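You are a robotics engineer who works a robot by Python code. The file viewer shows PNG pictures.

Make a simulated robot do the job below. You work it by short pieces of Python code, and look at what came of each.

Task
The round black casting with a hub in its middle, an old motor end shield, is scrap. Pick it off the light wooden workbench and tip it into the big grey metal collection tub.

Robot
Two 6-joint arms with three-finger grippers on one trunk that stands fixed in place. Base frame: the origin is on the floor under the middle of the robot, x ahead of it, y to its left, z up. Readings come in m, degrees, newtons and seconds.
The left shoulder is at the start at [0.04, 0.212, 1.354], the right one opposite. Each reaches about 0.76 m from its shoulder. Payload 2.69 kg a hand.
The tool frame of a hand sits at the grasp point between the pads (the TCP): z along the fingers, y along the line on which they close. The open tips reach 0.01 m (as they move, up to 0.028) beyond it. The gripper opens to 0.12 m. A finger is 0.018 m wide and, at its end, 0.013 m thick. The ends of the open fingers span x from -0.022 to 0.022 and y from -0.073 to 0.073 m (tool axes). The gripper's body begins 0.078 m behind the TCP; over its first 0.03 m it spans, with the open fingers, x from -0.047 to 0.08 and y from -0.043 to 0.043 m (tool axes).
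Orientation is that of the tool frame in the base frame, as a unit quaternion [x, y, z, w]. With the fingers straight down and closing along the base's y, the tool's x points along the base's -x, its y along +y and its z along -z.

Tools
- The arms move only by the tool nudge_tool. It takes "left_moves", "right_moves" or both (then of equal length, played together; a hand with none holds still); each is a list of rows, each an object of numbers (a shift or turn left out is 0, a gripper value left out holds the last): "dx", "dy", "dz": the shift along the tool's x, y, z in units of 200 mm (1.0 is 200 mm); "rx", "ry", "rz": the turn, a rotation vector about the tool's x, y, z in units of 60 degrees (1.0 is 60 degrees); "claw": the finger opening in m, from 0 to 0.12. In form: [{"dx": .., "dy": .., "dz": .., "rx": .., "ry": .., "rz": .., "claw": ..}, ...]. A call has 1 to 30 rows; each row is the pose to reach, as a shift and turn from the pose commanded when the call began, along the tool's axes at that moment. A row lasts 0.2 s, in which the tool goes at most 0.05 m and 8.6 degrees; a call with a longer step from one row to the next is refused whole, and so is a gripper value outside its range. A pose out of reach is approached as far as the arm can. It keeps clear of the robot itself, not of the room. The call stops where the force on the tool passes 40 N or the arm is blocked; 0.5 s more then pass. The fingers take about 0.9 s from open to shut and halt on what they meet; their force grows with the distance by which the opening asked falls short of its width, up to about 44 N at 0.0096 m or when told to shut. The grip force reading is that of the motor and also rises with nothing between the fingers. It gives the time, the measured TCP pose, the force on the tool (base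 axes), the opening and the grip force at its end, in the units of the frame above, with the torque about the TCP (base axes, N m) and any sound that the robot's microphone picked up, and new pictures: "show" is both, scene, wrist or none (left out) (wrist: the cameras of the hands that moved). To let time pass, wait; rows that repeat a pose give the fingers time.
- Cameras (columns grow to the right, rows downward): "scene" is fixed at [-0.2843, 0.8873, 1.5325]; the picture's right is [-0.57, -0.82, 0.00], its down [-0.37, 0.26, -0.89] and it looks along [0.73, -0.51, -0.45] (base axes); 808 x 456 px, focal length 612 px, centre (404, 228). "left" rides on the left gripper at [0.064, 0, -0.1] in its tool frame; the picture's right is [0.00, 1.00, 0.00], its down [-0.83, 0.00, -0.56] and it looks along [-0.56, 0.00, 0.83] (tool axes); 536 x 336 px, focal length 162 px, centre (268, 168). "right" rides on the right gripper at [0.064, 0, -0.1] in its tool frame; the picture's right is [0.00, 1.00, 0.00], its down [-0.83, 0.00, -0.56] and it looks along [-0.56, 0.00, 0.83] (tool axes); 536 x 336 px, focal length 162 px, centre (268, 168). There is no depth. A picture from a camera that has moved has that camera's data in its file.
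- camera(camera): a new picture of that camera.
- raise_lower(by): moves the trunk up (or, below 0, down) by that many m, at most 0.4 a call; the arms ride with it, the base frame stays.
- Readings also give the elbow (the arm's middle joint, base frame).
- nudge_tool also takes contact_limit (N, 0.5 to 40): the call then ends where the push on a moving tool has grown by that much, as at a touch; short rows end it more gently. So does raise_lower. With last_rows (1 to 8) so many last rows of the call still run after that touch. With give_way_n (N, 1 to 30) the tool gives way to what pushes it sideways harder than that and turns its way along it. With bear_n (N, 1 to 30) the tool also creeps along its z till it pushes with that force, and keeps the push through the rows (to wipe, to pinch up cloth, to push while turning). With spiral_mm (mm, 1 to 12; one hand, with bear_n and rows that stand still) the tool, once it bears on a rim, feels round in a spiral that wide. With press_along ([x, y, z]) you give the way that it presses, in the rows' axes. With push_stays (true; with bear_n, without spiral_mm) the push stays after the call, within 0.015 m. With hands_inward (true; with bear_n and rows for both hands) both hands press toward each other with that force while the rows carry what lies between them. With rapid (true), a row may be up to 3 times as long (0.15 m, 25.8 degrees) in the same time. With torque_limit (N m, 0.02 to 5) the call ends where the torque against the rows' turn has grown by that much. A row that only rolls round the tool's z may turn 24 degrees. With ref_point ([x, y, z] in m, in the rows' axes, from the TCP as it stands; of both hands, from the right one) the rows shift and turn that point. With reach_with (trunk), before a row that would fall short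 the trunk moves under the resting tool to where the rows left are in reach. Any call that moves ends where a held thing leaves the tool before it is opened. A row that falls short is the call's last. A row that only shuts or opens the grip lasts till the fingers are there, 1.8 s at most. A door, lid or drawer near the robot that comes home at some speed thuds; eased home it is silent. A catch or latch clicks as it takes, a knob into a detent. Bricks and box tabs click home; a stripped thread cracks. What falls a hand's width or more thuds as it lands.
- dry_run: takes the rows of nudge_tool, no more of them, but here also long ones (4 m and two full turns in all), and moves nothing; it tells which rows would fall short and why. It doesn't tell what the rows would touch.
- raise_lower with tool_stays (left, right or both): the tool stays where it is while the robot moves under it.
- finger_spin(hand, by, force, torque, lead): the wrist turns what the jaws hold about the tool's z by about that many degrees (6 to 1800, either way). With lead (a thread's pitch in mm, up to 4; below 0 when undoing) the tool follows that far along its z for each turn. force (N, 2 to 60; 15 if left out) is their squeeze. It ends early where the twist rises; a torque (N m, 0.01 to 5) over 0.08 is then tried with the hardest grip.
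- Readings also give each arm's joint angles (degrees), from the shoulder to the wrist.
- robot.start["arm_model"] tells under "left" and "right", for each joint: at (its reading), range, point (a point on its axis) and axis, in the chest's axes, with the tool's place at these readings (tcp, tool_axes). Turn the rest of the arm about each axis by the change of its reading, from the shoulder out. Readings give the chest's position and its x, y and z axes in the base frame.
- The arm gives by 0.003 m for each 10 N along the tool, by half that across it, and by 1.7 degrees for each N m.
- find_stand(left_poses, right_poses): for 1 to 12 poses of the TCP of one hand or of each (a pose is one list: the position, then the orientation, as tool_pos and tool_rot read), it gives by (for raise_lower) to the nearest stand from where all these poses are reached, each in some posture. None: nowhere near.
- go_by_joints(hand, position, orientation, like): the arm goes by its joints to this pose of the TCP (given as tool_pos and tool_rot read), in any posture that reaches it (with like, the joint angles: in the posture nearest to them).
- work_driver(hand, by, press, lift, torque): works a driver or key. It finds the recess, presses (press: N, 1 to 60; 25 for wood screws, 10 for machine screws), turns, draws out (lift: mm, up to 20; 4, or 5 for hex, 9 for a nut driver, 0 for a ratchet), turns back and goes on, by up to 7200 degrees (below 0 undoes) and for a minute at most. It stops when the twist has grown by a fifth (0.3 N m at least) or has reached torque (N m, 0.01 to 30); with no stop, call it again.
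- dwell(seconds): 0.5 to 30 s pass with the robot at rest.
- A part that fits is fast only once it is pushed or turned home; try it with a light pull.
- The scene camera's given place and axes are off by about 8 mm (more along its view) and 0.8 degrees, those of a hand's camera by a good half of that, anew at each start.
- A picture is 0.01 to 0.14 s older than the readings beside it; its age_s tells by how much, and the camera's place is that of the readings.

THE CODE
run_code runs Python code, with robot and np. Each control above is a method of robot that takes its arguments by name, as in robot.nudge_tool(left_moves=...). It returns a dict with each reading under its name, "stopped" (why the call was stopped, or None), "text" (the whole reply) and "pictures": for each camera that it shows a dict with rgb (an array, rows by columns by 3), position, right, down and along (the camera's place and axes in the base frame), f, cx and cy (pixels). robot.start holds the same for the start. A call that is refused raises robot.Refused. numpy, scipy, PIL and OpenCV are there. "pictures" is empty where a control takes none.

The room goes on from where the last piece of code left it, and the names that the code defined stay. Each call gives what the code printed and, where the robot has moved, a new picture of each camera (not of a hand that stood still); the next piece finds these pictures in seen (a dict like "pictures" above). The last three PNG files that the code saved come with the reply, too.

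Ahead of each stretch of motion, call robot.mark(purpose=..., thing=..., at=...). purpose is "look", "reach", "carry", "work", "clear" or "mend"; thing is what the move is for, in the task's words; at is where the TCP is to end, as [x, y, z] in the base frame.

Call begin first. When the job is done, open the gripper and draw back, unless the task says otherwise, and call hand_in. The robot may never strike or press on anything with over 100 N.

Request:
begin()

```text
The code runs in /workdir/runs/start0.
time: 0.0
left_tool_pos: [0.2661, 0.3864, 1.3507]
left_tool_rot: [0.0, 1.0, -0.001, 0.0]
left_wrist_force: [-0.4, 0.1, 0.2]
left_wrist_torque: [0.02, -0.04, -0.02]
left_finger_gap: 0.1197
left_grasp_force: 0.2
left_joint angles: [11.2, 134.1, 0.0, 108.8, 135.3, -87.9, 13.3]
left_elbow: [0.0284, 0.4221, 1.5585]
right_tool_pos: [0.521, -0.3873, 1.287]
right_tool_rot: [0.001, 1.0, 0.0, 0.001]
right_wrist_force: [0.5, -0.2, 0.3]
right_wrist_torque: [0.03, 0.01, 0.0]
right_finger_gap: 0.1199
right_grasp_force: 0.0
right_joint angles: [100.4, 19.3, 0.0, 15.4, -3.8, -115.2, -20.6]
right_elbow: [0.3063, -0.3096, 1.4324]
trunk travel left (down, up): [-0.48, 0.017]
chest position: [-0.0003, -0.0004, 1.3534]
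chest axes: [[1.0, 0.0, -0.0002], [0.0, 1.0, -0.0001], [0.0002, 0.0001, 1.0]]
at 0 s; pictures: scene, right, left
```

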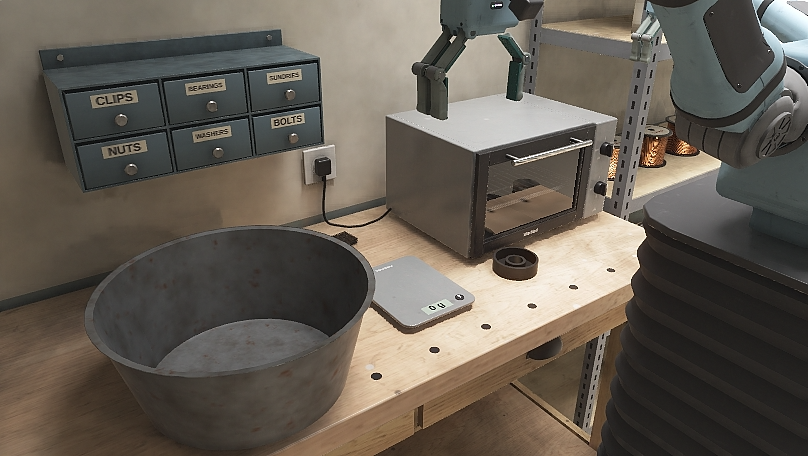

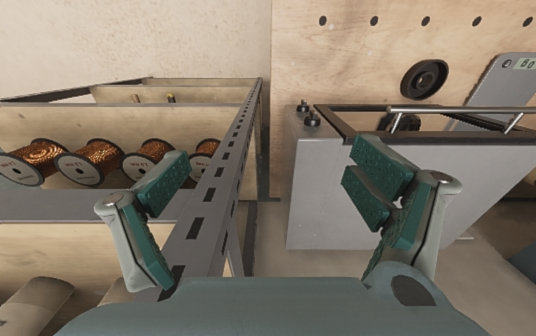

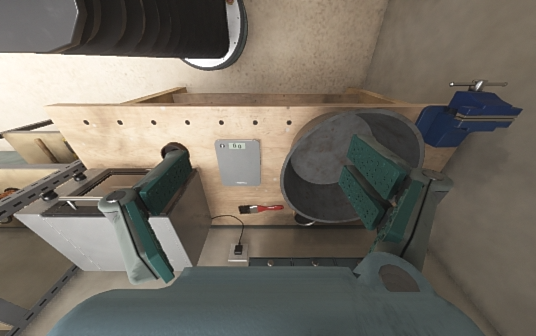

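```python
from PIL import Image
S=robot.start
print(S.keys())
P=S['pictures']
for k,v in P.items():
    print(k,{a:(np.round(b,4) if a!='rgb' else b.shape) for a,b in v.items()})
print(S['arm_model'])
def crop(p,box,s,name):
    im=Image.fromarray(p['rgb']).crop(box); im=im.resize((im.width*s,im.height*s),Image.BICUBIC); im.save(name)
crop(P['scene'],(470,225,570,300),10,'a.png')
crop(P['right'],(380,40,480,120),10,'b.png')
crop(P['left'],(100,80,460,260),3,'c.png')
```

```text
dict_keys(['stopped', 'text', 'time', 'left_tool_pos', 'left_tool_rot', 'left_wrist_force', 'left_wrist_torque', 'left_finger_gap', 'left_grasp_force', 'left_joint angles', 'left_elbow', 'right_tool_pos', 'right_tool_rot', 'right_wrist_force', 'right_wrist_torque', 'right_finger_gap', 'right_grasp_force', 'right_joint angles', 'right_elbow', 'trunk travel left (down, up)', 'chest position', 'chest axes', 'pictures', 'arm_model'])
scene {'position': array([-0.2843,  0.8873,  1.5325]), 'right': array([-0.5732, -0.8194,  0.    ]), 'down': array([-0.3685,  0.2578, -0.8932]), 'along': array([ 0.7319, -0.512 , -0.4497]), 'f': np.float64(612.0), 'cx': np.float64(404.0), 'cy': np.float64(228.0), 'age_s': np.float64(0.088), 'rgb': (456, 808, 3)}
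right {'position': array([ 0.4585, -0.3875,  1.3879]), 'right': array([-0.0035,  1.    , -0.0011]), 'down': array([0.8307, 0.0035, 0.5566]), 'along': array([ 0.5566,  0.0011, -0.8308]), 'f': np.float64(162.5), 'cx': np.float64(268.0), 'cy': np.float64(168.0), 'age_s': np.float64(0.093), 'rgb': (336, 536, 3)}
left {'position': array([0.2013, 0.3865, 1.4493]), 'right': array([ 0.006 ,  1.    , -0.0012]), 'down': array([ 0.8314, -0.0043,  0.5558]), 'along': array([ 0.5557, -0.0043, -0.8314]), 'f': np.float64(162.5), 'cx': np.float64(268.0), 'cy': np.float64(168.0), 'age_s': np.float64(0.106), 'rgb': (336, 536, 3)}
{'left': {'at': [11.24, 134.12, 0.0, 108.79, 135.3, -87.91, 13.27], 'range': [[-66.0, 170.0], [-23.0, 147.0], [0.0, 0.0], [2.0, 144.0], [-164.0, 164.0], [-115.0, 115.0], [-172.0, 172.0]], 'point': [[0.0398, 0.1473, 0.0001], [0.0398, 0.212, 0.0001], [0.0278, 0.2751, 0.0602], [0.0271, 0.4224, 0.2057], [0.1067, 0.4236, 0.2227], [0.2646, 0.386, 0.2169], [0.2646, 0.3859, 0.1619]], 'axis': [[0.0, -1.0, -0.0001], [0.9808, 0.0, 0.1952], [0.0, 0.0, 0.0], [0.1401, 0.6962, -0.704], [-0.9723, 0.2312, 0.0352], [-0.2313, -0.9729, 0.0014], [-0.001, 0.0017, 1.0]], 'slides': [False, False, False, False, False, False, False], 'tcp': [0.2648, 0.3856, -0.0035], 'tool_axes': [[-1.0, 0.0019, -0.001], [0.0019, 1.0, -0.0017], [0.001, -0.0017, -1.0]]}, 'right': {'at': [100.43, 19.32, 0.0, 15.35, -3.8, -115.17, -20.64], 'range': [[-66.0, 170.0], [-23.0, 147.0], [0.0, 0.0], [2.0, 144.0], [-164.0, 164.0], [-115.0, 115.0], [-172.0, 172.0]], 'point': [[0.0398, -0.1475, 0.0001], [0.0398, -0.2121, 0.0001], [0.1214, -0.2412, 0.0151], [0.3068, -0.3091, 0.0775], [0.3832, -0.3359, 0.085], [0.5208, -0.3877, 0.1541], [0.5208, -0.3877, 0.0991]], 'axis': [[0.0, -1.0, -0.0001], [0.1813, 0.0001, -0.9834],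 [0.0, 0.0, 0.0], [-0.3253, -0.9437, -0.06], [0.847, -0.319, 0.4253], [-0.3525, -0.9358, -0.0001], [0.0001, 0.0, -1.0]], 'slides': [False, False, False, False, False, False, False], 'tcp': [0.5208, -0.3877, -0.0663], 'tool_axes': [[-1.0, 0.0, -0.0001], [0.0, 1.0, 0.0], [0.0001, 0.0, -1.0]]}}
at 0 s; pictures: a.png, b.png, c.png
```

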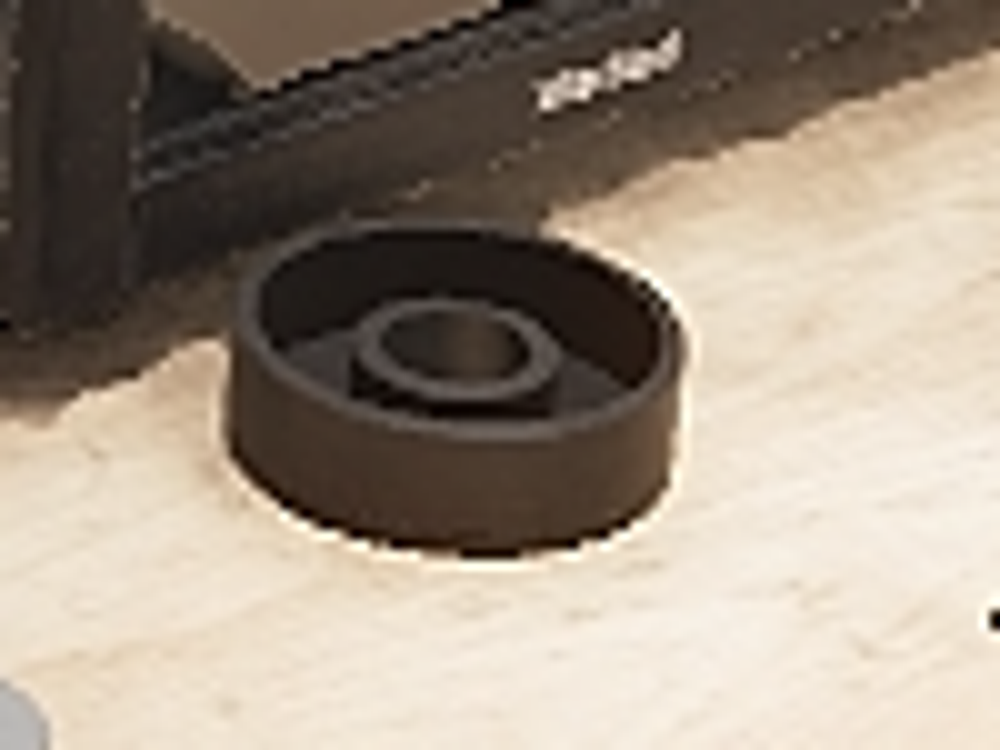

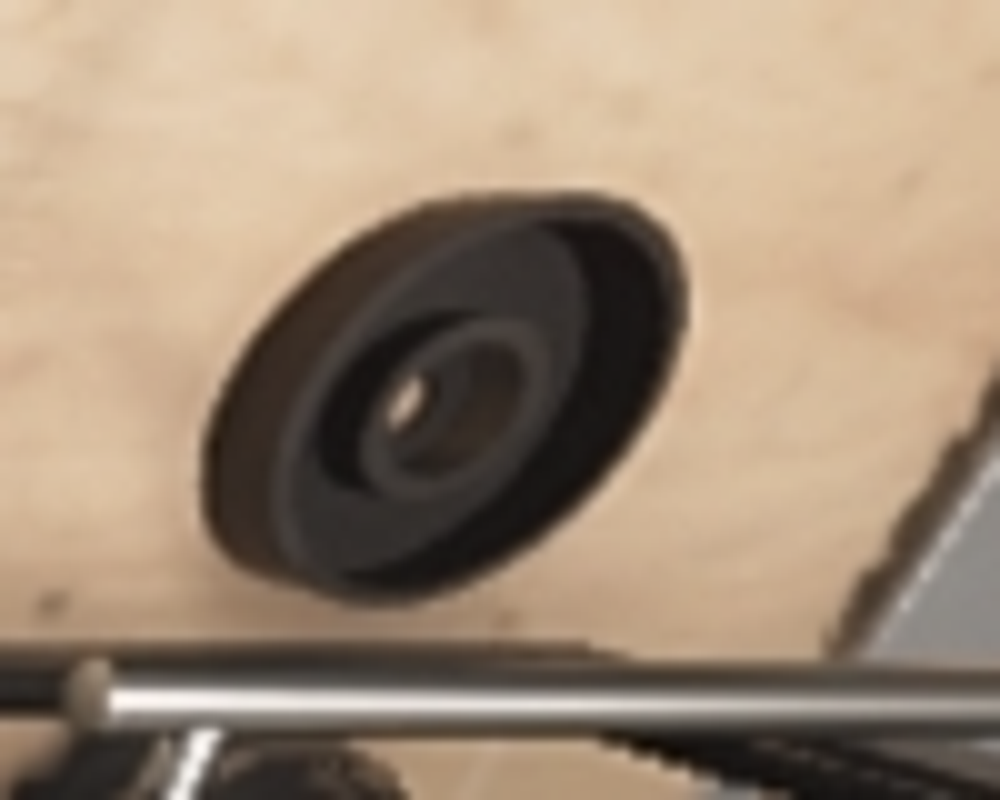

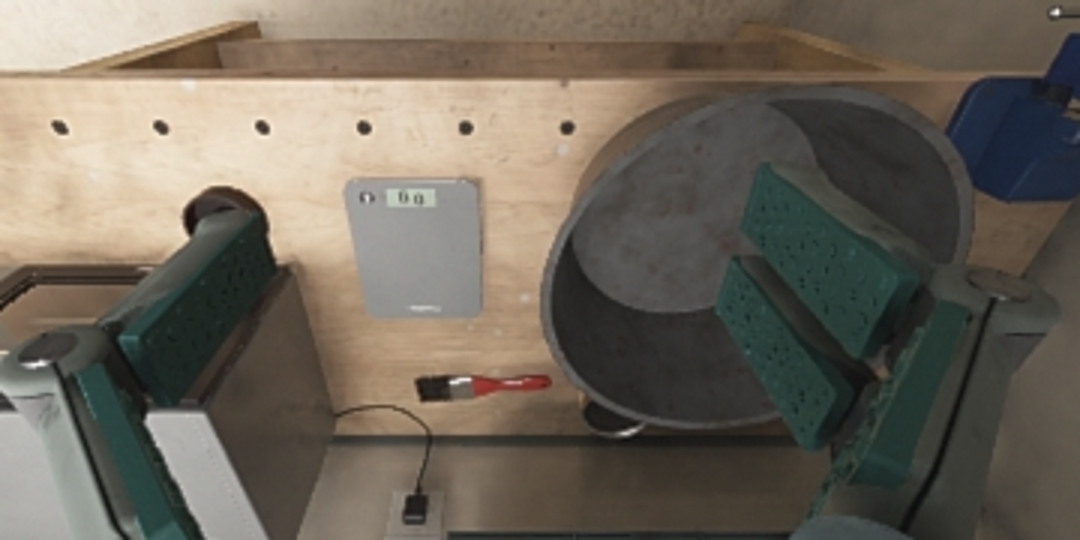

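```python
from scipy import ndimage as ndi
from scipy.optimize import least_squares
from scipy.spatial.transform import Rotation as R
def ray(p,u,v):
    d=p['along']+p['right']*(u-p['cx'])/p['f']+p['down']*(v-p['cy'])/p['f']
    return np.array(p['position']),d/np.linalg.norm(d)
def proj(p,X):
    X=np.atleast_2d(X)-p['position']
    z=X@p['along']
    return np.stack([p['cx']+p['f']*(X@p['right'])/z,p['cy']+p['f']*(X@p['down'])/z],1)
def tri(obs):
    A=np.zeros((3,3));b=np.zeros(3)
    for p,u,v in obs:
        o,d=ray(p,u,v);M=np.eye(3)-np.outer(d,d);A+=M;b+=M@o
    X=np.linalg.solve(A,b)
    return X,[np.round(proj(p,X)[0]-[u,v],1) for p,u,v in obs]
def onz(p,u,v,z):
    o,d=ray(p,u,v);return o+d*(z-o[2])/d[2]
def dark(p,u,v,r=7):
    u=int(u);v=int(v)
    g=p['rgb'][v-r:v+r+1,u-r:u+r+1].astype(float).mean(2)
    w=np.clip((np.median(g)+g.min())/2+15-g,0,30)
    yy,xx=np.mgrid[:g.shape[0],:g.shape[1]]
    return (u-r+(w*xx).sum()/w.sum()+.5, v-r+(w*yy).sum()/w.sum()+.5)
sc,L,Rr=P['scene'],P['left'],P['right']
hs=[dark(sc,*x,9) for x in [(376.5,376),(434.5,350),(485.5,326.5),(531.5,306),(573.5,287),(611,270)]]
hl=[dark(L,u,122.5,5) for u in [289,255,221.3,187.5,153.7,120,86]]
hr=[dark(Rr,u,21) for u in [528,477,425.5,374,323]]
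for i in range(7):
    o=[(L,*hl[i])]
    if i<6:o.append((sc,*hs[i]))
    if i>=2:o.append((Rr,*hr[i-2]))
    print(i,*tri(o))
    if i>=2: print('   LR',*tri([o[0],o[-1]]))
print('hub',tri([(sc,515.7,259.7),(Rr,425.5,80.8)]))
print('rim',tri([(sc,515.7,257.9),(Rr,428,80.3)]))
Image.fromarray(sc['rgb']).resize((1616,912),Image.BICUBIC).save('a.png')
Image.fromarray(L['rgb']).resize((1608,1008),Image.BICUBIC).save('b.png')
Image.fromarray(Rr['rgb']).resize((1608,1008),Image.BICUBIC).save('c.png')
```

```text
0 [0.3995469  0.4641682  0.84999568] [array([0.1, 0.2]), array([0.5, 0.2])]
1 [0.40093642 0.33851288 0.84725493] [array([0.5, 0.5]), array([1.4, 0.4])]
2 [0.3861825  0.22650698 0.87054117] [array([ 2.7, -1.2]), array([ 3.3, -4.2]), array([-3.8,  2.2])]
   LR [0.38528508 0.21915939 0.8820218 ] [array([-0.2, -0.4]), array([-0.2,  0.8])]
3 [0.38555369 0.10633681 0.87042708] [array([ 3.1, -1. ]), array([ 3.8, -4.3]), array([-2.7,  2. ])]
   LR [0.38452899 0.09959436 0.88187918] [array([-0.1, -0.3]), array([-0.1,  0.5])]
4 [ 0.38561659 -0.01410958  0.87033547] [array([ 3.7, -0.9]), array([ 4.2, -4.2]), array([-1.7,  2. ])]
   LR [ 0.3843176  -0.02029473  0.88219566] [array([-0.1, -0.2]), array([-0. ,  0.4])]
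5 [ 0.38571778 -0.13511091  0.8690053 ] [array([ 4.1, -0.8]), array([ 4.6, -4. ]), array([-0.9,  2.2])]
   LR [ 0.3840621  -0.14019118  0.88131389] [array([-0.1, -0.1]), array([-0. ,  0.2])]
6 [ 0.38371512 -0.26014436  0.88026347] [array([-0., -0.]), array([0., 0.])]
   LR [ 0.38371512 -0.26014436  0.88026347] [array([-0., -0.]), array([0., 0.])]
hub (array([0.50692435, 0.04288912, 0.8863032 ]), [array([0.3, 0.2]), array([0.1, 0.3])])
rim (array([0.50545046, 0.04458524, 0.89172439]), [array([0.5, 0.3]), array([0.1, 0.4])])
at 0 s; pictures: a.png, b.png, c.png
```

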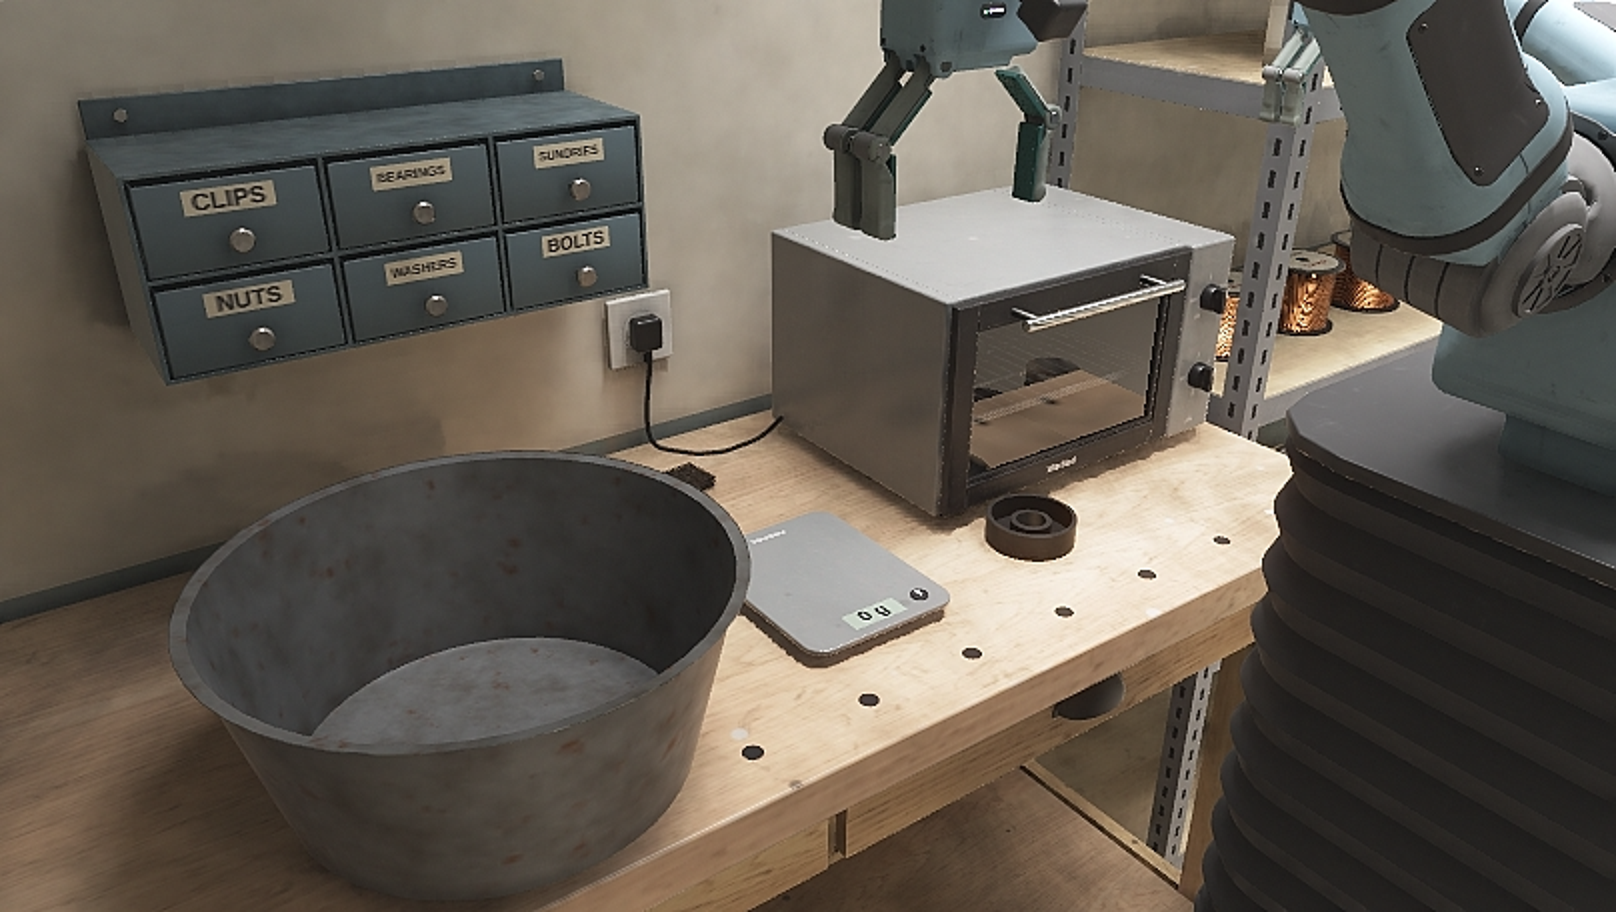

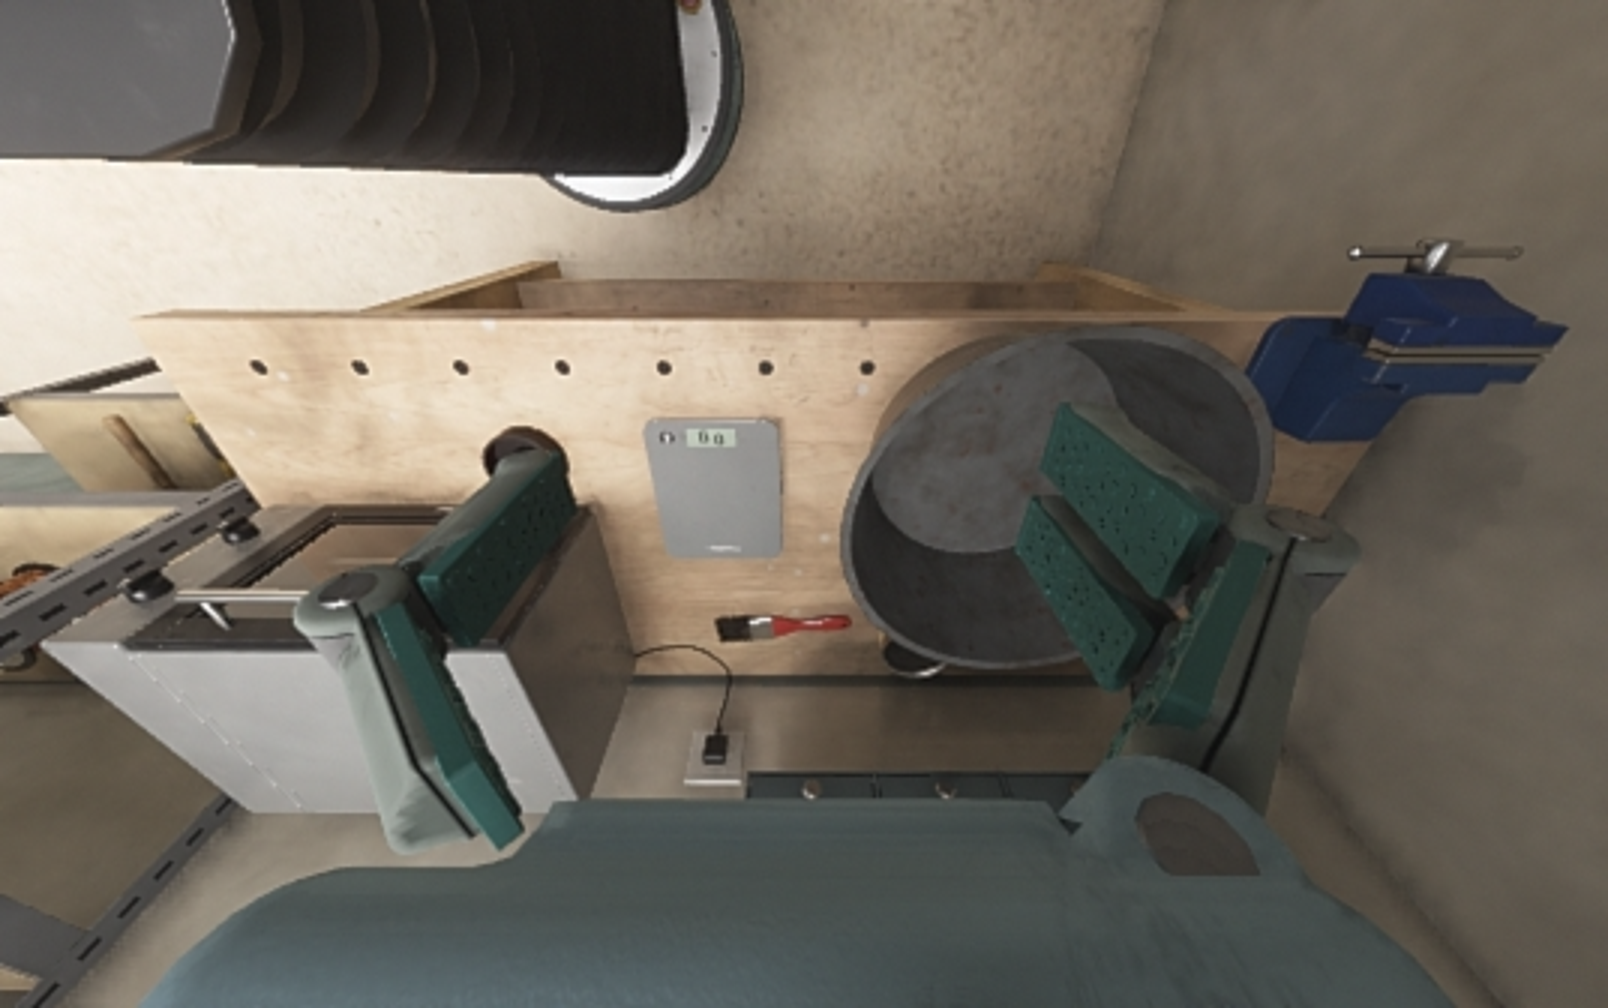

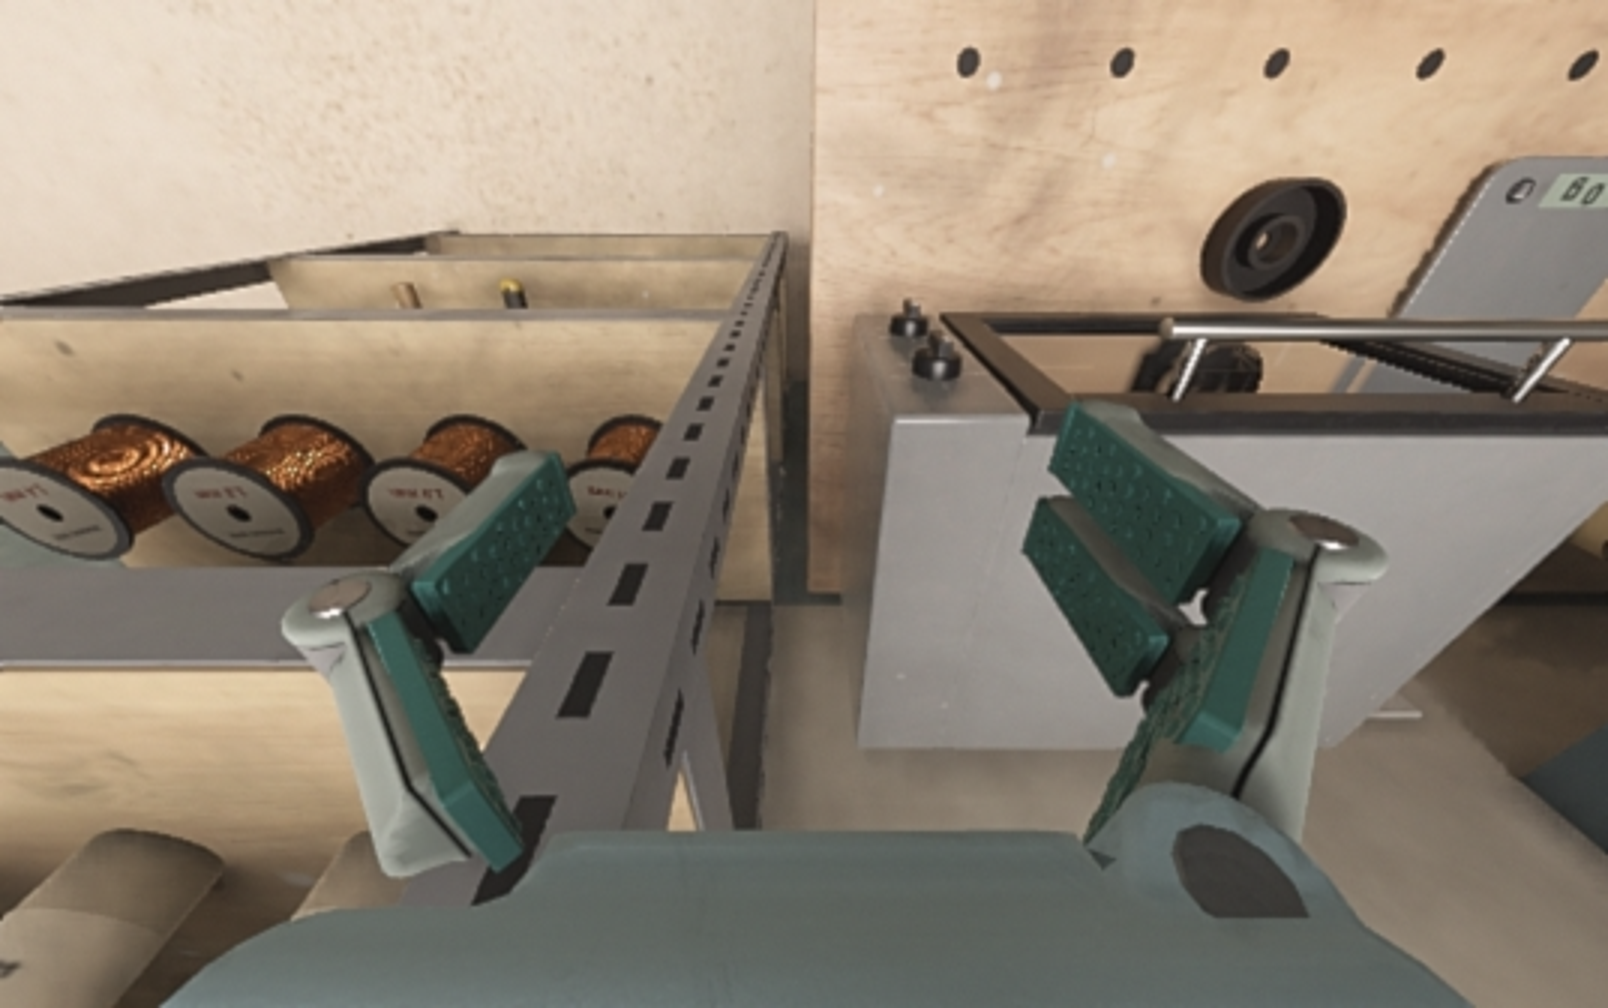

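```python
feat={}
for i in range(7):
    o={'left':hl[i]}
    if i<6:o['scene']=hs[i]
    if i>=2:o['right']=hr[i-2]
    feat['h%d'%i]=o
def F(s=None,l=None,r=None):
    o={}
    if s:o['scene']=(s[0]/2,s[1]/2)
    if l:o['left']=(l[0]/3,l[1]/3)
    if r:o['right']=(r[0]/3,r[1]/3)
    return o
feat.update(btn=F((919,594),(667,437),(1520,190)),ofl=F((952,305),(503,652)),ofr=F((1233,236),(44,644),(893,418)),obr=F(None,(250,812),(861,746)),
 hre=F((1183,285),(176,596),(1167,329)),w1=F((738,734),(863,389)),w2=F(None,(283,377),(994,80)),w3=F((1153,612),(489,325)),
 k1=F((587,276),(811,790)),k2=F((435,305),(945,790)),hub={'scene':(515.7,259.7),'right':(425.5,80.8)})
names=list(feat);cams=['scene','left','right']
def adj(p,x):
    q=dict(p);r=R.from_rotvec(x[3:]);q['position']=p['position']+x[:3]
    for k in('right','down','along'):q[k]=r.apply(p[k])
    return q
X0=np.array([tri([(P[c],*uv) for c,uv in feat[n].items()])[0] for n in names])
def res(x):
    C={c:adj(P[c],x[6*i:6*i+6]) for i,c in enumerate(cams)};X=x[18:].reshape(-1,3);r=[]
    for n,Xi in zip(names,X):
        for c,uv in feat[n].items(): r+=list((proj(C[c],Xi)[0]-uv)/(0.3 if n[0]=='h' and n[1].isdigit() else 0.8))
    for i,(a,b) in enumerate([(.008,.6),(.003,.35),(.003,.35)]):
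        r+=list(x[6*i:6*i+3]/a)+list(x[6*i+3:6*i+6]/np.radians(b))
    zs=X[[names.index(n) for n in ['h%d'%i for i in range(7)]+['w1','w2','w3']],2]
    r+=list((zs-zs.mean())/.0005)
    r.append((X[names.index('ofl'),2]-X[names.index('ofr'),2])/.002);r.append((X[names.index('obr'),2]-X[names.index('ofr'),2])/.002)
    return np.array(r)
sol=least_squares(res,np.r_[np.zeros(18),X0.ravel()])
print(sol.cost);x=sol.x
for i,c in enumerate(cams):print(c,np.round(x[6*i:6*i+3],4),np.round(np.degrees(x[6*i+3:6*i+6]),2))
XF=dict(zip(names,x[18:].reshape(-1,3)))
for n in names:print(n,np.round(XF[n],4))
C={c:adj(P[c],x[6*i:6*i+6]) for i,c in enumerate(cams)}
def circfit(obs,x0):
    def rs(y):
        return [np.linalg.norm(onz(p,u,v,y[2])[:2]-y[:2])-y[3] for p,u,v in obs]
    s=least_squares(rs,x0);return np.round(s.x,4),np.round(s.fun,4)
ob=[(C['scene'],470+u/10,225+v/10) for u,v in [(232,320),(290,245),(420,218),(560,238),(660,295),(686,350),(640,415),(500,442),(350,415),(265,370)]]
ob+=[(C['right'],380+u/10,40+v/10) for u,v in [(272,500),(310,380),(400,270),(520,205),(620,200),(688,290),(650,410),(540,535),(400,603),(310,580)]]
print('casting rim',circfit(ob,[.5,.04,.9,.047]))
ob=[(C['scene'],u/2,v/2) for u,v in [(170,635),(215,548),(330,480),(500,450),(650,468),(735,525),(750,580),(710,655),(600,720),(420,755),(260,735),(190,690)]]
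ob+=[(C['left'],u/3,v/3) for u,v in [(840,550),(865,450),(940,370),(1040,330),(1130,326),(1230,365),(1274,440),(870,630),(930,660),(1000,668)]]
print('tub rim',circfit(ob,[.55,.7,1.05,.22]))
zb=np.mean([XF['h%d'%i][2] for i in range(7)]);print(zb)
for n,(u,v) in dict(cast_bottom_front=(519,280.3),ovenfoot=(472,259)).items():print(n,onz(C['scene'],u,v,zb))
print('handle left',onz(C['scene'],514,163,XF['hre'][2]))
```

```text
7.965731474782846
scene [ 0.0027 -0.0013  0.0054] [-0.63 -0.29 -0.56]
left [-0.0002  0.0003  0.0008] [-0.06  0.3   0.33]
right [-0.0001 -0.0002 -0.0016] [ 0.1  -0.04 -0.07]
h0 [0.3847 0.4604 0.881 ]
h1 [0.3848 0.3402 0.881 ]
h2 [0.3849 0.2198 0.881 ]
h3 [0.3844 0.1    0.881 ]
h4 [ 0.3844 -0.0199  0.8812]
h5 [ 0.3843 -0.1401  0.8811]
h6 [ 0.3844 -0.2598  0.8809]
btn [0.4667 0.2148 0.8999]
ofl [0.5748 0.097  1.1391]
ofr [ 0.5683 -0.338   1.1392]
obr [ 0.8864 -0.3359  1.1413]
hre [ 0.5236 -0.1963  1.1209]
w1 [0.4112 0.4576 0.881 ]
w2 [ 0.3948 -0.2376  0.881 ]
w3 [0.3351 0.0297 0.881 ]
k1 [0.7723 0.394  1.1701]
k2 [0.7736 0.5451 1.1697]
hub [0.5054 0.0266 0.9048]
casting rim (array([0.5053, 0.0266, 0.9101, 0.0475]), array([ 0.0008,  0.0004,  0.0018,  0.0018, -0.    , -0.0005,  0.0012,
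        0.0015,  0.0005,  0.0007, -0.0005, -0.0012, -0.0005, -0.001 ,
       -0.0004,  0.0002, -0.0015, -0.0021, -0.0003, -0.0009]))
tub rim (array([0.5046, 0.6288, 1.0525, 0.2105]), array([-0.0026,  0.0018,  0.0086,  0.0008, -0.0033, -0.0053, -0.0029,
        0.0021,  0.0026, -0.0003, -0.0009, -0.0019, -0.0044,  0.0018,
        0.0067,  0.0029, -0.0012, -0.0029, -0.0004,  0.0042, -0.0009,
       -0.0047]))
0.8810222502193259
cast_bottom_front [0.46818237 0.05153195 0.88102225]
ovenfoot [0.59322752 0.07133354 0.88102225]
handle left [0.52232771 0.04078273 1.12085109]
at 0 s; pictures: none, as the robot has not moved
```

```python
R0=R.from_quat([0,1,0,0])
def ori(tilt,yaw): return R.from_euler('z',yaw,degrees=True)*R.from_euler('y',-tilt,degrees=True)*R0
print(ori(25,-10).as_matrix().round(2))
def row(p0,r0,p,r,claw=None):
    d=r0.inv().apply(np.array(p)-p0)/.2;w=np.degrees((r0.inv()*r).as_rotvec())/60
    o=dict(dx=d[0],dy=d[1],dz=d[2],rx=w[0],ry=w[1],rz=w[2]);o={k:float(v) for k,v in o.items()}
    if claw is not None:o['claw']=float(claw)
    return o
p0=np.array(S['left_tool_pos']);r0=R.from_quat(S['left_tool_rot'])
for t,y in [(20,0),(25,0),(25,-12),(30,-12)]:
    g=[.505,.027,.91]
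    print(t,y,robot.find_stand(left_poses=[g+list(ori(t,y).as_quat())])['text'])
    print(robot.dry_run(left_moves=[row(p0,r0,g,ori(t,y))])['text'])
for t,y in [(22,0),(22,30),(22,45)]:
    g=[.505,.62,.925]
    print('tub',t,y,robot.find_stand(left_poses=[g+list(ori(t,y).as_quat())])['text'])
    print(robot.dry_run(left_moves=[row(p0,r0,g,ori(t,y))])['text'])
# oven door
print('door top right',tri([(C['scene'],1192/2,250/2),(C['right'],1035/3,413/3)]))
print('door bottom right',tri([(C['scene'],1164/2,437/2),(C['right'],942/3,314/3),(C['left'],318/3,505/3)]))
print('oven bottom left',tri([(C['scene'],938/2,516/2),(C['left'],592/3,505/3)]))
crop(P['left'],(270,95,440,240),6,'a.png')
```

```text
[[-0.89  0.17  0.42]
 [ 0.16  0.98 -0.07]
 [-0.42  0.   -0.91]]
20 0 by: None
left hand would fall short: row 1 (row 1: joint 2 at its end (1 is at the shoulder); short by 0.488 m and 15.0 degrees; no clear posture reaches the last pose from here; it does with the tool turned by [-28.0, 0.0, -10.0] degrees about the base axes; with reach_with the robot looks for a place from which the rows are in reach)
25 0 by: None
left hand would fall short: row 1 (row 1: joint 2 at its end (1 is at the shoulder); short by 0.487 m and 19.0 degrees; no clear posture reaches the last pose from here; it does with the tool turned by [-27.0, 0.0, -13.0] degrees about the base axes; with reach_with the robot looks for a place from which the rows are in reach)
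25 -12 by: None
left hand would fall short: row 1 (row 1: joint 2 at its end (1 is at the shoulder); short by 0.481 m and 21.0 degrees; no clear posture reaches the last pose from here; it does with the tool turned by [-27.0, 6.0, -13.0] degrees about the base axes; with reach_with the robot looks for a place from which the rows are in reach)
30 -12 by: None
left hand would fall short: row 1 (row 1: joint 2 at its end (1 is at the shoulder); short by 0.474 m and 24.0 degrees; no clear posture reaches the last pose from here; it does with the tool turned by [-25.0, 5.0, -15.0] degrees about the base axes; with reach_with the robot looks for a place from which the rows are in reach)
tub 22 0 by: None
left hand would fall short: row 1 (row 1: joint 4 at its end (1 is at the shoulder); short by 0.161 m and 7.0 degrees; no clear posture reaches the last pose from here; with reach_with the robot looks for a place from which the rows are in reach)
tub 22 30 by: None
left hand would fall short: row 1 (row 1: joint 1 at its end (1 is at the shoulder); short by 0.145 m and 10.0 degrees; no clear posture reaches the last pose from here; with reach_with the robot looks for a place from which the rows are in reach)
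tub 22 45 by: None
left hand would fall short: row 1 (row 1: joint 1 at its end (1 is at the shoulder); short by 0.146 m and 13.0 degrees; the last pose is in reach with the trunk moved by -0.2 m; with reach_with the robot looks for a place from which the rows are in reach)
door top right (array([ 0.56579796, -0.2605017 ,  1.13681897]), [array([0.1, 0.1]), array([0.1, 0.2])])
door bottom right (array([ 0.56294898, -0.2590358 ,  0.90697086]), [array([ 1.1, -1.5]), array([-0.4, -0.8]), array([1.9, 0.1])])
oven bottom left (array([0.56508383, 0.10263415, 0.905577  ]), [array([1.3, 0.2]), array([0.6, 0.4])])
at 0 s; pictures: scene, a.png
```

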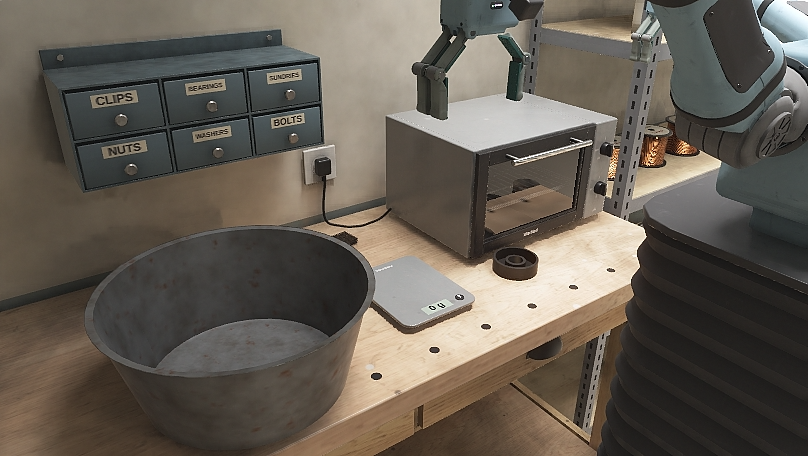

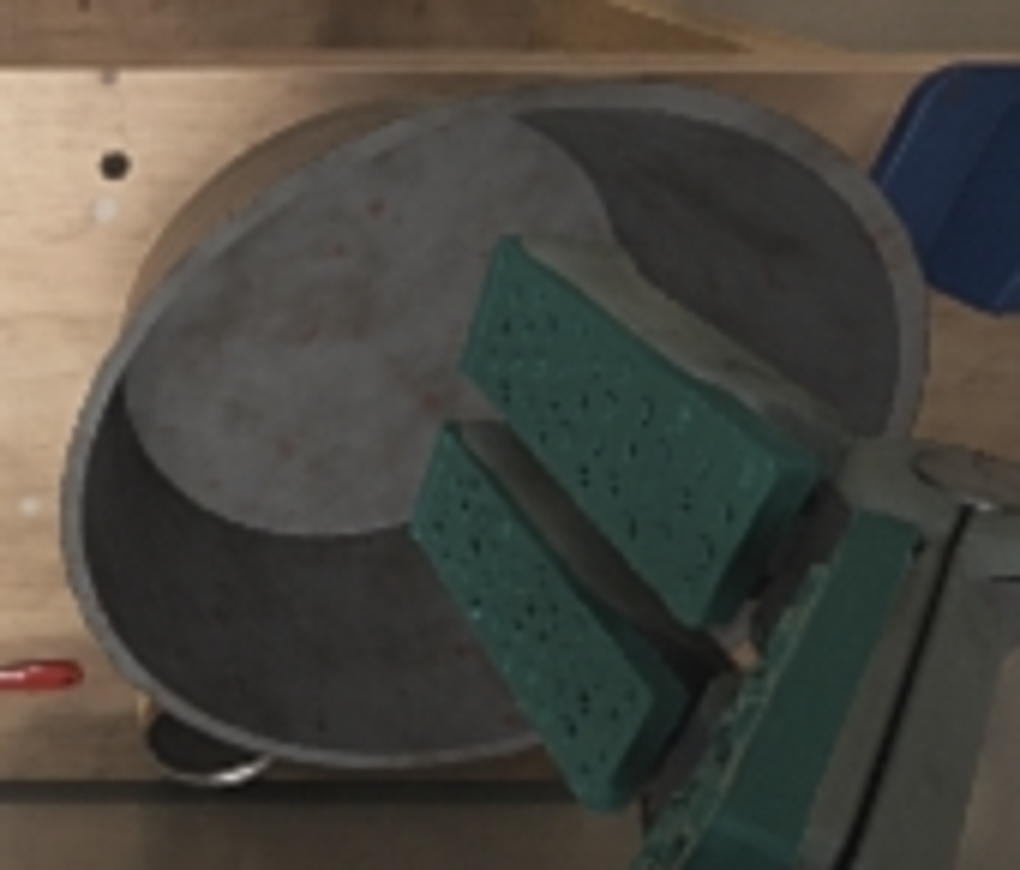

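```python
AM=S['arm_model']
def fk(q,side='left',cz=1.3534,full=False):
    m=AM[side];Rm=np.eye(3);t=np.zeros(3);pts=[]
    for i in range(7):
        a=np.array(m['axis'][i]);p=np.array(m['point'][i])
        pts.append(Rm@p+t+[0,0,cz])
        if i==2:continue
        Ri=R.from_rotvec(a/np.linalg.norm(a)*np.radians(q[i]-m['at'][i])).as_matrix()
        t=t+Rm@(p-Ri@p);Rm=Rm@Ri
    T=Rm@np.array(m['tcp'])+t+[0,0,cz];O=Rm@np.array(m['tool_axes']).T
    return (T,R.from_matrix(O),np.array(pts)) if full else (T,R.from_matrix(O))
idx=[0,1,3,4,5,6]
def ik(p,r,q0,side='left',cz=1.3534):
    rg=np.array(AM[side]['range'])[idx]
    def f(x):
        q=np.zeros(7);q[idx]=x;T,O=fk(q,side,cz)
        return np.r_[T-p,0.2*(O*r.inv()).as_rotvec()]
    s=least_squares(f,np.clip(np.array(q0,float)[idx],rg[:,0]+.01,rg[:,1]-.01),bounds=(rg[:,0],rg[:,1]),max_nfev=60)
    q=np.zeros(7);q[idx]=s.x;return q,np.linalg.norm(s.fun)
def allik(p,r,side='left',cz=1.3534,n=12):
    rg=np.array(AM[side]['range']);out=[];rs=np.random.RandomState(0)
    for k in range(n):
        q,e=ik(np.array(p),r,rs.uniform(rg[:,0],rg[:,1]),side,cz)
        if e<1e-3 and not any(np.abs(q-o).max()<2 for o in out):out.append(q)
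    return out
np.set_printoptions(suppress=True,precision=3,linewidth=150)
print(fk(np.zeros(7),full=True)[2],fk(np.zeros(7))[0])
g=[.505,.027,.91]
for r in [ori(25,0),ori(25,-20),ori(30,-30),R.from_rotvec(np.radians([-27,0,-13]))*ori(25,0)]:
    print(r.as_matrix().T.ravel(),[q.round(0) for q in allik(g,r)])
for y in [0,30,45,60]:
  for cz in [1.35,1.25,1.15]:
    print('tub',y,cz,[q.round(0) for q in allik([.47,.59,.925],ori(25,y),cz=cz,n=6)])
```

```text
[[0.04  0.147 1.353]
 [0.04  0.212 1.354]
 [0.04  0.212 1.266]
 [0.068 0.212 1.06 ]
 [0.04  0.212 0.984]
 [0.04  0.212 0.821]
 [0.04  0.212 0.766]] [0.04  0.212 0.601]
[-0.906  0.    -0.423  0.     1.     0.     0.423  0.    -0.906] []
[-0.852  0.31  -0.423  0.342  0.94   0.     0.397 -0.145 -0.906] [array([ 25., -22.,   0.,  67., -14., -70., -12.])]
[-0.75   0.433 -0.5    0.5    0.866 -0.     0.433 -0.25  -0.866] [array([ 23., -19.,   0.,  71.,  -5., -67., -26.])]
[-0.906  0.006 -0.424  0.217  0.866 -0.45   0.365 -0.499 -0.786] [array([ 25., -10.,   0.,  67.,  21., -68.,  -9.])]
tub 0 1.35 []
tub 0 1.25 [array([  45.,   49.,    0.,   38., -132.,   74.,  141.]), array([ 45.,  49.,   0.,  38.,  48., -74., -39.])]
tub 0 1.15 [array([  51.,   54.,    0.,   49., -134.,   89.,  148.]), array([ 51.,  54.,   0.,  49.,  46., -89., -32.])]
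tub 30 1.35 [array([ 43.,  39.,   0.,  25.,  32., -52.,  -8.])]
tub 30 1.25 [array([ 36.,  47.,   0.,  55.,  35., -75.,   5.])]
tub 30 1.15 [array([ -53.,  129.,    0.,   64.,  -38.,   32., -171.]), array([ 45.,  51.,   0.,  64.,  35., -91.,   7.])]
tub 45 1.35 [array([  43.,   37.,    0.,   28., -159.,   54., -165.]), array([ 43.,  37.,   0.,  28.,  21., -54.,  15.])]
tub 45 1.25 [array([  38.,   44.,    0.,   56., -155.,   78., -158.]), array([ 38.,  44.,   0.,  56.,  25., -78.,  22.])]
tub 45 1.15 [array([ -55.,  132.,    0.,   65.,  -48.,   33., -145.]), array([ 47.,  48.,   0.,  65.,  25., -94.,  21.])]
tub 60 1.35 [array([ 53.,  34.,   0.,  12.,   7., -49.,  32.])]
tub 60 1.25 [array([ 42.,  40.,   0.,  53.,  15., -81.,  36.])]
tub 60 1.15 [array([ -58.,  136.,    0.,   62.,  -51.,   38., -126.]), array([ 50.,  44.,   0.,  62.,  14., -97.,  34.])]
at 0 s; pictures: none, as the robot has not moved
```

```python
import time
g=[.498,.032,.912]
t0=time.time()
for t in [25,30,35,40,45]:
    for y in [-20,-30,-35,-40,-50,-60]:
        r=ori(t,y)
        o=robot.find_stand(left_poses=[g+list(r.as_quat())])
        q,e=ik(np.array(g),r,[25,-10,0,67,0,-68,-20])
        print(t,y,o['text'],q.round(0),round(e,4))
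    print(time.time()-t0)
    if time.time()-t0>200:break
```

```text
25 -20 by: None [ 23. -22.   0.  71. -14. -71. -14.] 0.0
25 -30 by: None [ 24. -20.   0.  70.  -8. -73. -25.] 0.0
25 -35 by: None [ 25. -18.   0.  70.  -4. -74. -30.] 0.0
25 -40 by: None [ 26. -17.   0.  69.  -1. -75. -35.] 0.0
25 -50 by: None [ 29. -15.   0.  65.   4. -77. -45.] 0.0
25 -60 by: 0.0 [ 32. -13.   0.  61.   9. -79. -55.] 0.0
0.888664960861206
30 -20 by: None [ 19. -22.   0.  75. -13. -66. -16.] 0.0
30 -30 by: None [ 21. -19.   0.  75.  -5. -69. -27.] 0.0
30 -35 by: None [ 22. -18.   0.  74.  -1. -70. -32.] 0.0
30 -40 by: None [ 23. -16.   0.  72.   3. -72. -37.] 0.0
30 -50 by: None [ 26. -14.   0.  69.   9. -74. -47.] 0.0
30 -60 by: -0.2 [ 29. -11.   0.  64.  15. -76. -57.] 0.0
1.7204649448394775
35 -20 by: None [ 16. -22.   0.  78. -11. -61. -18.] 0.0
35 -30 by: None [ 17. -18.   0.  78.  -1. -64. -29.] 0.0
35 -35 by: None [ 18. -17.   0.  77.   3. -66. -34.] 0.0
35 -40 by: None [ 20. -15.   0.  75.   7. -68. -39.] 0.0
35 -50 by: None [ 23. -12.   0.  71.  15. -71. -50.] 0.0
35 -60 by: -0.1 [ 27. -10.   0.  65.  21. -74. -60.] 0.0
2.5792548656463623
40 -20 by: None [ 12. -21.   0.  80.  -8. -55. -20.] 0.0
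40 -30 by: None [ 14. -17.   0.  80.   3. -59. -32.] 0.0
40 -35 by: None [ 16. -16.   0.  78.   8. -61. -37.] 0.0
40 -40 by: None [ 17. -14.   0.  77.  13. -63. -42.] 0.0
40 -50 by: 0.0 [ 21. -11.   0.  73.  21. -67. -52.] 0.0
40 -60 by: -0.1 [ 25.  -8.   0.  66.  28. -71. -62.] 0.0
3.4640469551086426
45 -20 by: None [ 10. -21.   0.  81.  -5. -49. -23.] 0.0
45 -30 by: None [ 12. -16.   0.  81.   8. -53. -35.] 0.0
45 -35 by: None [ 13. -14.   0.  79.  13. -56. -40.] 0.0
45 -40 by: None [ 15. -12.   0.  78.  18. -58. -46.] 0.0
45 -50 by: -0.2 [ 19.  -9.   0.  73.  27. -63. -56.] 0.0
45 -60 by: -0.1 [ 24.  -6.   0.  66.  35. -67. -66.] 0.0
4.295266151428223
at 0 s; pictures: scene
```

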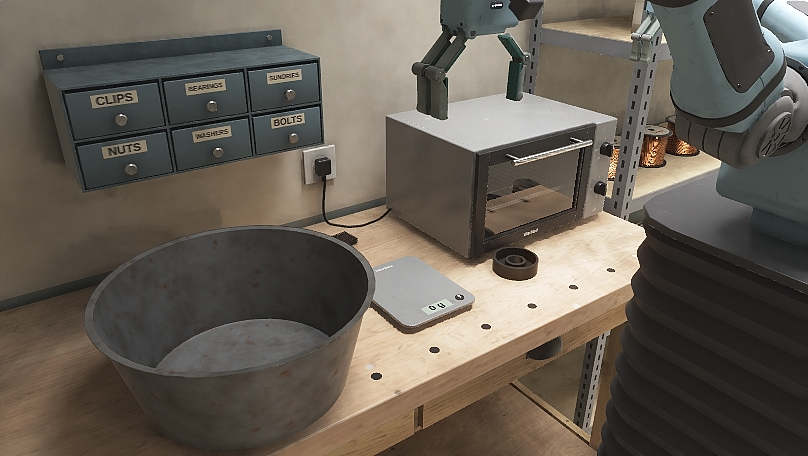

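```python
def dr(p,r):
    return robot.dry_run(left_moves=[row(p0,r0,p,r)])
o=dr([.498,.032,.912],ori(25,-60));print({k:v for k,v in o.items() if k!='pictures'})
r=ori(20,-15)
for dz in [0,.05,.1,.2,.3,.4]:
    for y in [.03,.05,.07,.09,.11]:
        p=np.array([.5,y,.912+dz]);q,e=ik(p,r,[25,-10,0,67,0,-68,-20])
        tx=dr(p,r)['text'];print(dz,y,q.round(0),round(e,3),tx[tx.find('degrees;')+8:][:130])
```

```text
{'stopped': None, 'text': 'left hand would fall short: row 1 (row 1: joint 2 at its end (1 is at the shoulder); short by 0.446 m and 47.0 degrees; another posture of the arm reaches the last pose; with reach_with the robot looks for a place from which the rows are in reach)', 'left hand would fall short': 'row 1 (row 1: joint 2 at its end (1 is at the shoulder); short by 0.446 m and 47.0 degrees; another posture of the arm reaches the last pose; with reach_with the robot looks for a place from which the rows are in reach)'}
0 0.03 [ 28. -23.   0.  64. -18. -74.  -6.] 0.0  no clear posture reaches the last pose from here; with reach_with the robot looks for a place from which the rows are in reach)
0 0.05 [ 27. -20.   0.  67. -15. -76.  -7.] 0.0  no clear posture reaches the last pose from here; it does with the tool turned by [-14.0, 4.0, -5.0] degrees about the base axes;
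0 0.07 [ 26. -18.   0.  70. -13. -77.  -9.] 0.0  no clear posture reaches the last pose from here; it does with the tool turned by [-14.0, 4.0, -5.0] degrees about the base axes;
0 0.09 [ 26. -15.   0.  72. -10. -79. -10.] 0.0  no clear posture reaches the last pose from here; it does with the tool turned by [-14.0, 4.0, -5.0] degrees about the base axes;
0 0.11 [ 25. -12.   0.  74.  -7. -80. -12.] 0.0  no clear posture reaches the last pose from here; it does with the tool turned by [-14.0, 4.0, -5.0] degrees about the base axes;
0.05 0.03 [ 30. -23.   0.  73. -16. -85.  -8.] 0.009  no clear posture reaches the last pose from here; it does with the tool turned by [-27.0, 7.0, -10.0] degrees about the base axes
0.05 0.05 [ 28. -22.   0.  77. -17. -86. -10.] 0.0  no clear posture reaches the last pose from here; it does with the tool turned by [-14.0, 4.0, -5.0] degrees about the base axes;
0.05 0.07 [ 28. -20.   0.  79. -14. -88. -11.] 0.0  no clear posture reaches the last pose from here; it does with the tool turned by [-14.0, 4.0, -5.0] degrees about the base axes;
0.05 0.09 [ 27. -17.   0.  81. -11. -89. -12.] 0.0  no clear posture reaches the last pose from here; it does with the tool turned by [-14.0, 4.0, -5.0] degrees about the base axes;
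0.05 0.11 [ 27. -14.   0.  83.  -8. -91. -12.] 0.0  no clear posture reaches the last pose from here; it does with the tool turned by [-14.0, 4.0, -5.0] degrees about the base axes;
0.1 0.03 [ 34. -23.   0.  80. -14. -96.  -9.] 0.016  no clear posture reaches the last pose from here; it does with the tool turned by [-27.0, 7.0, -10.0] degrees about the base axes
0.1 0.05 [ 32. -23.   0.  83. -16. -97. -11.] 0.005  no clear posture reaches the last pose from here; it does with the tool turned by [-7.0, 13.0, -4.0] degrees about the base axes;
0.1 0.07 [ 31. -21.   0.  86. -16. -98. -12.] 0.0  no clear posture reaches the last pose from here; it does with the tool turned by [-14.0, 4.0, -5.0] degrees about the base axes;
0.1 0.09 [ 30. -18.   0.  88. -13. -99. -13.] 0.0  no clear posture reaches the last pose from here; it does with the tool turned by [-14.0, 4.0, -5.0] degrees about the base axes;
0.1 0.11 [  30.  -15.    0.   90.  -10. -101.  -13.] 0.0  no clear posture reaches the last pose from here; it does with the tool turned by [-14.0, 4.0, -5.0] degrees about the base axes;
0.2 0.03 [  45.  -23.    0.   86.  -12. -114.   -8.] 0.024  no clear posture reaches the last pose from here; it does with the tool turned by [-27.0, 7.0, -10.0] degrees about the base axes
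0.2 0.05 [  43.  -23.    0.   90.  -15. -115.  -11.] 0.013  no clear posture reaches the last pose from here; it does with the tool turned by [-27.0, 7.0, -10.0] degrees about the base axes
0.2 0.07 [  42.  -23.    0.   93.  -18. -115.  -13.] 0.002  no clear posture reaches the last pose from here; it does with the tool turned by [-27.0, 7.0, -10.0] degrees about the base axes
0.2 0.09 [  41.  -21.    0.   95.  -16. -115.  -14.] 0.006  no clear posture reaches the last pose from here; it does with the tool turned by [-12.0, -8.0, -4.0] degrees about the base axes
0.2 0.11 [  40.  -17.    0.   97.  -13. -115.  -14.] 0.011  no clear posture reaches the last pose from here; it does with the tool turned by [-12.0, -8.0, -4.0] degrees about the base axes
0.3 0.03 [  60.  -23.    0.   76.  -10. -115.   -4.] 0.05  no clear posture reaches the last pose from here; with reach_with the robot looks for a place from which the rows are in reach)
0.3 0.05 [  56.  -23.    0.   83.  -13. -115.   -7.] 0.05  no clear posture reaches the last pose from here; it does with the tool turned by [-25.0, -15.0, -7.0] degrees about the base axe
0.3 0.07 [  53.  -23.    0.   90.  -17. -115.  -11.] 0.052  no clear posture reaches the last pose from here; it does with the tool turned by [-25.0, -15.0, -7.0] degrees about the base axe
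0.3 0.09 [  50.  -23.    0.   95.  -20. -115.  -14.] 0.054  no clear posture reaches the last pose from here; it does with the tool turned by [-25.0, -15.0, -7.0] degrees about the base axe
0.3 0.11 [  48.  -23.    0.   99.  -24. -115.  -17.] 0.058  no clear posture reaches the last pose from here; it does with the tool turned by [-25.0, -15.0, -7.0] degrees about the base axe
0.4 0.03 [  99.  -22.    0.   27.    1. -115.    7.] 0.054  no clear posture reaches the last pose from here; with reach_with the robot looks for a place from which the rows are in reach)
0.4 0.05 [ 101.  -19.    0.   24.    2. -115.    5.] 0.06  no clear posture reaches the last pose from here; with reach_with the robot looks for a place from which the rows are in reach)
0.4 0.07 [ 102.  -17.    0.   21.    3. -115.    3.] 0.064  no clear posture reaches the last pose from here; with reach_with the robot looks for a place from which the rows are in reach)
0.4 0.09 [ 103.  -14.    0.   19.    4. -115.    1.] 0.068  no clear posture reaches the last pose from here; with reach_with the robot looks for a place from which the rows are in reach)
0.4 0.11 [  64.  -23.    0.   88.  -25. -115.  -13.] 0.097  no clear posture reaches the last pose from here; with reach_with the robot looks for a place from which the rows are in reach)
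at 0 s; pictures: scene
```

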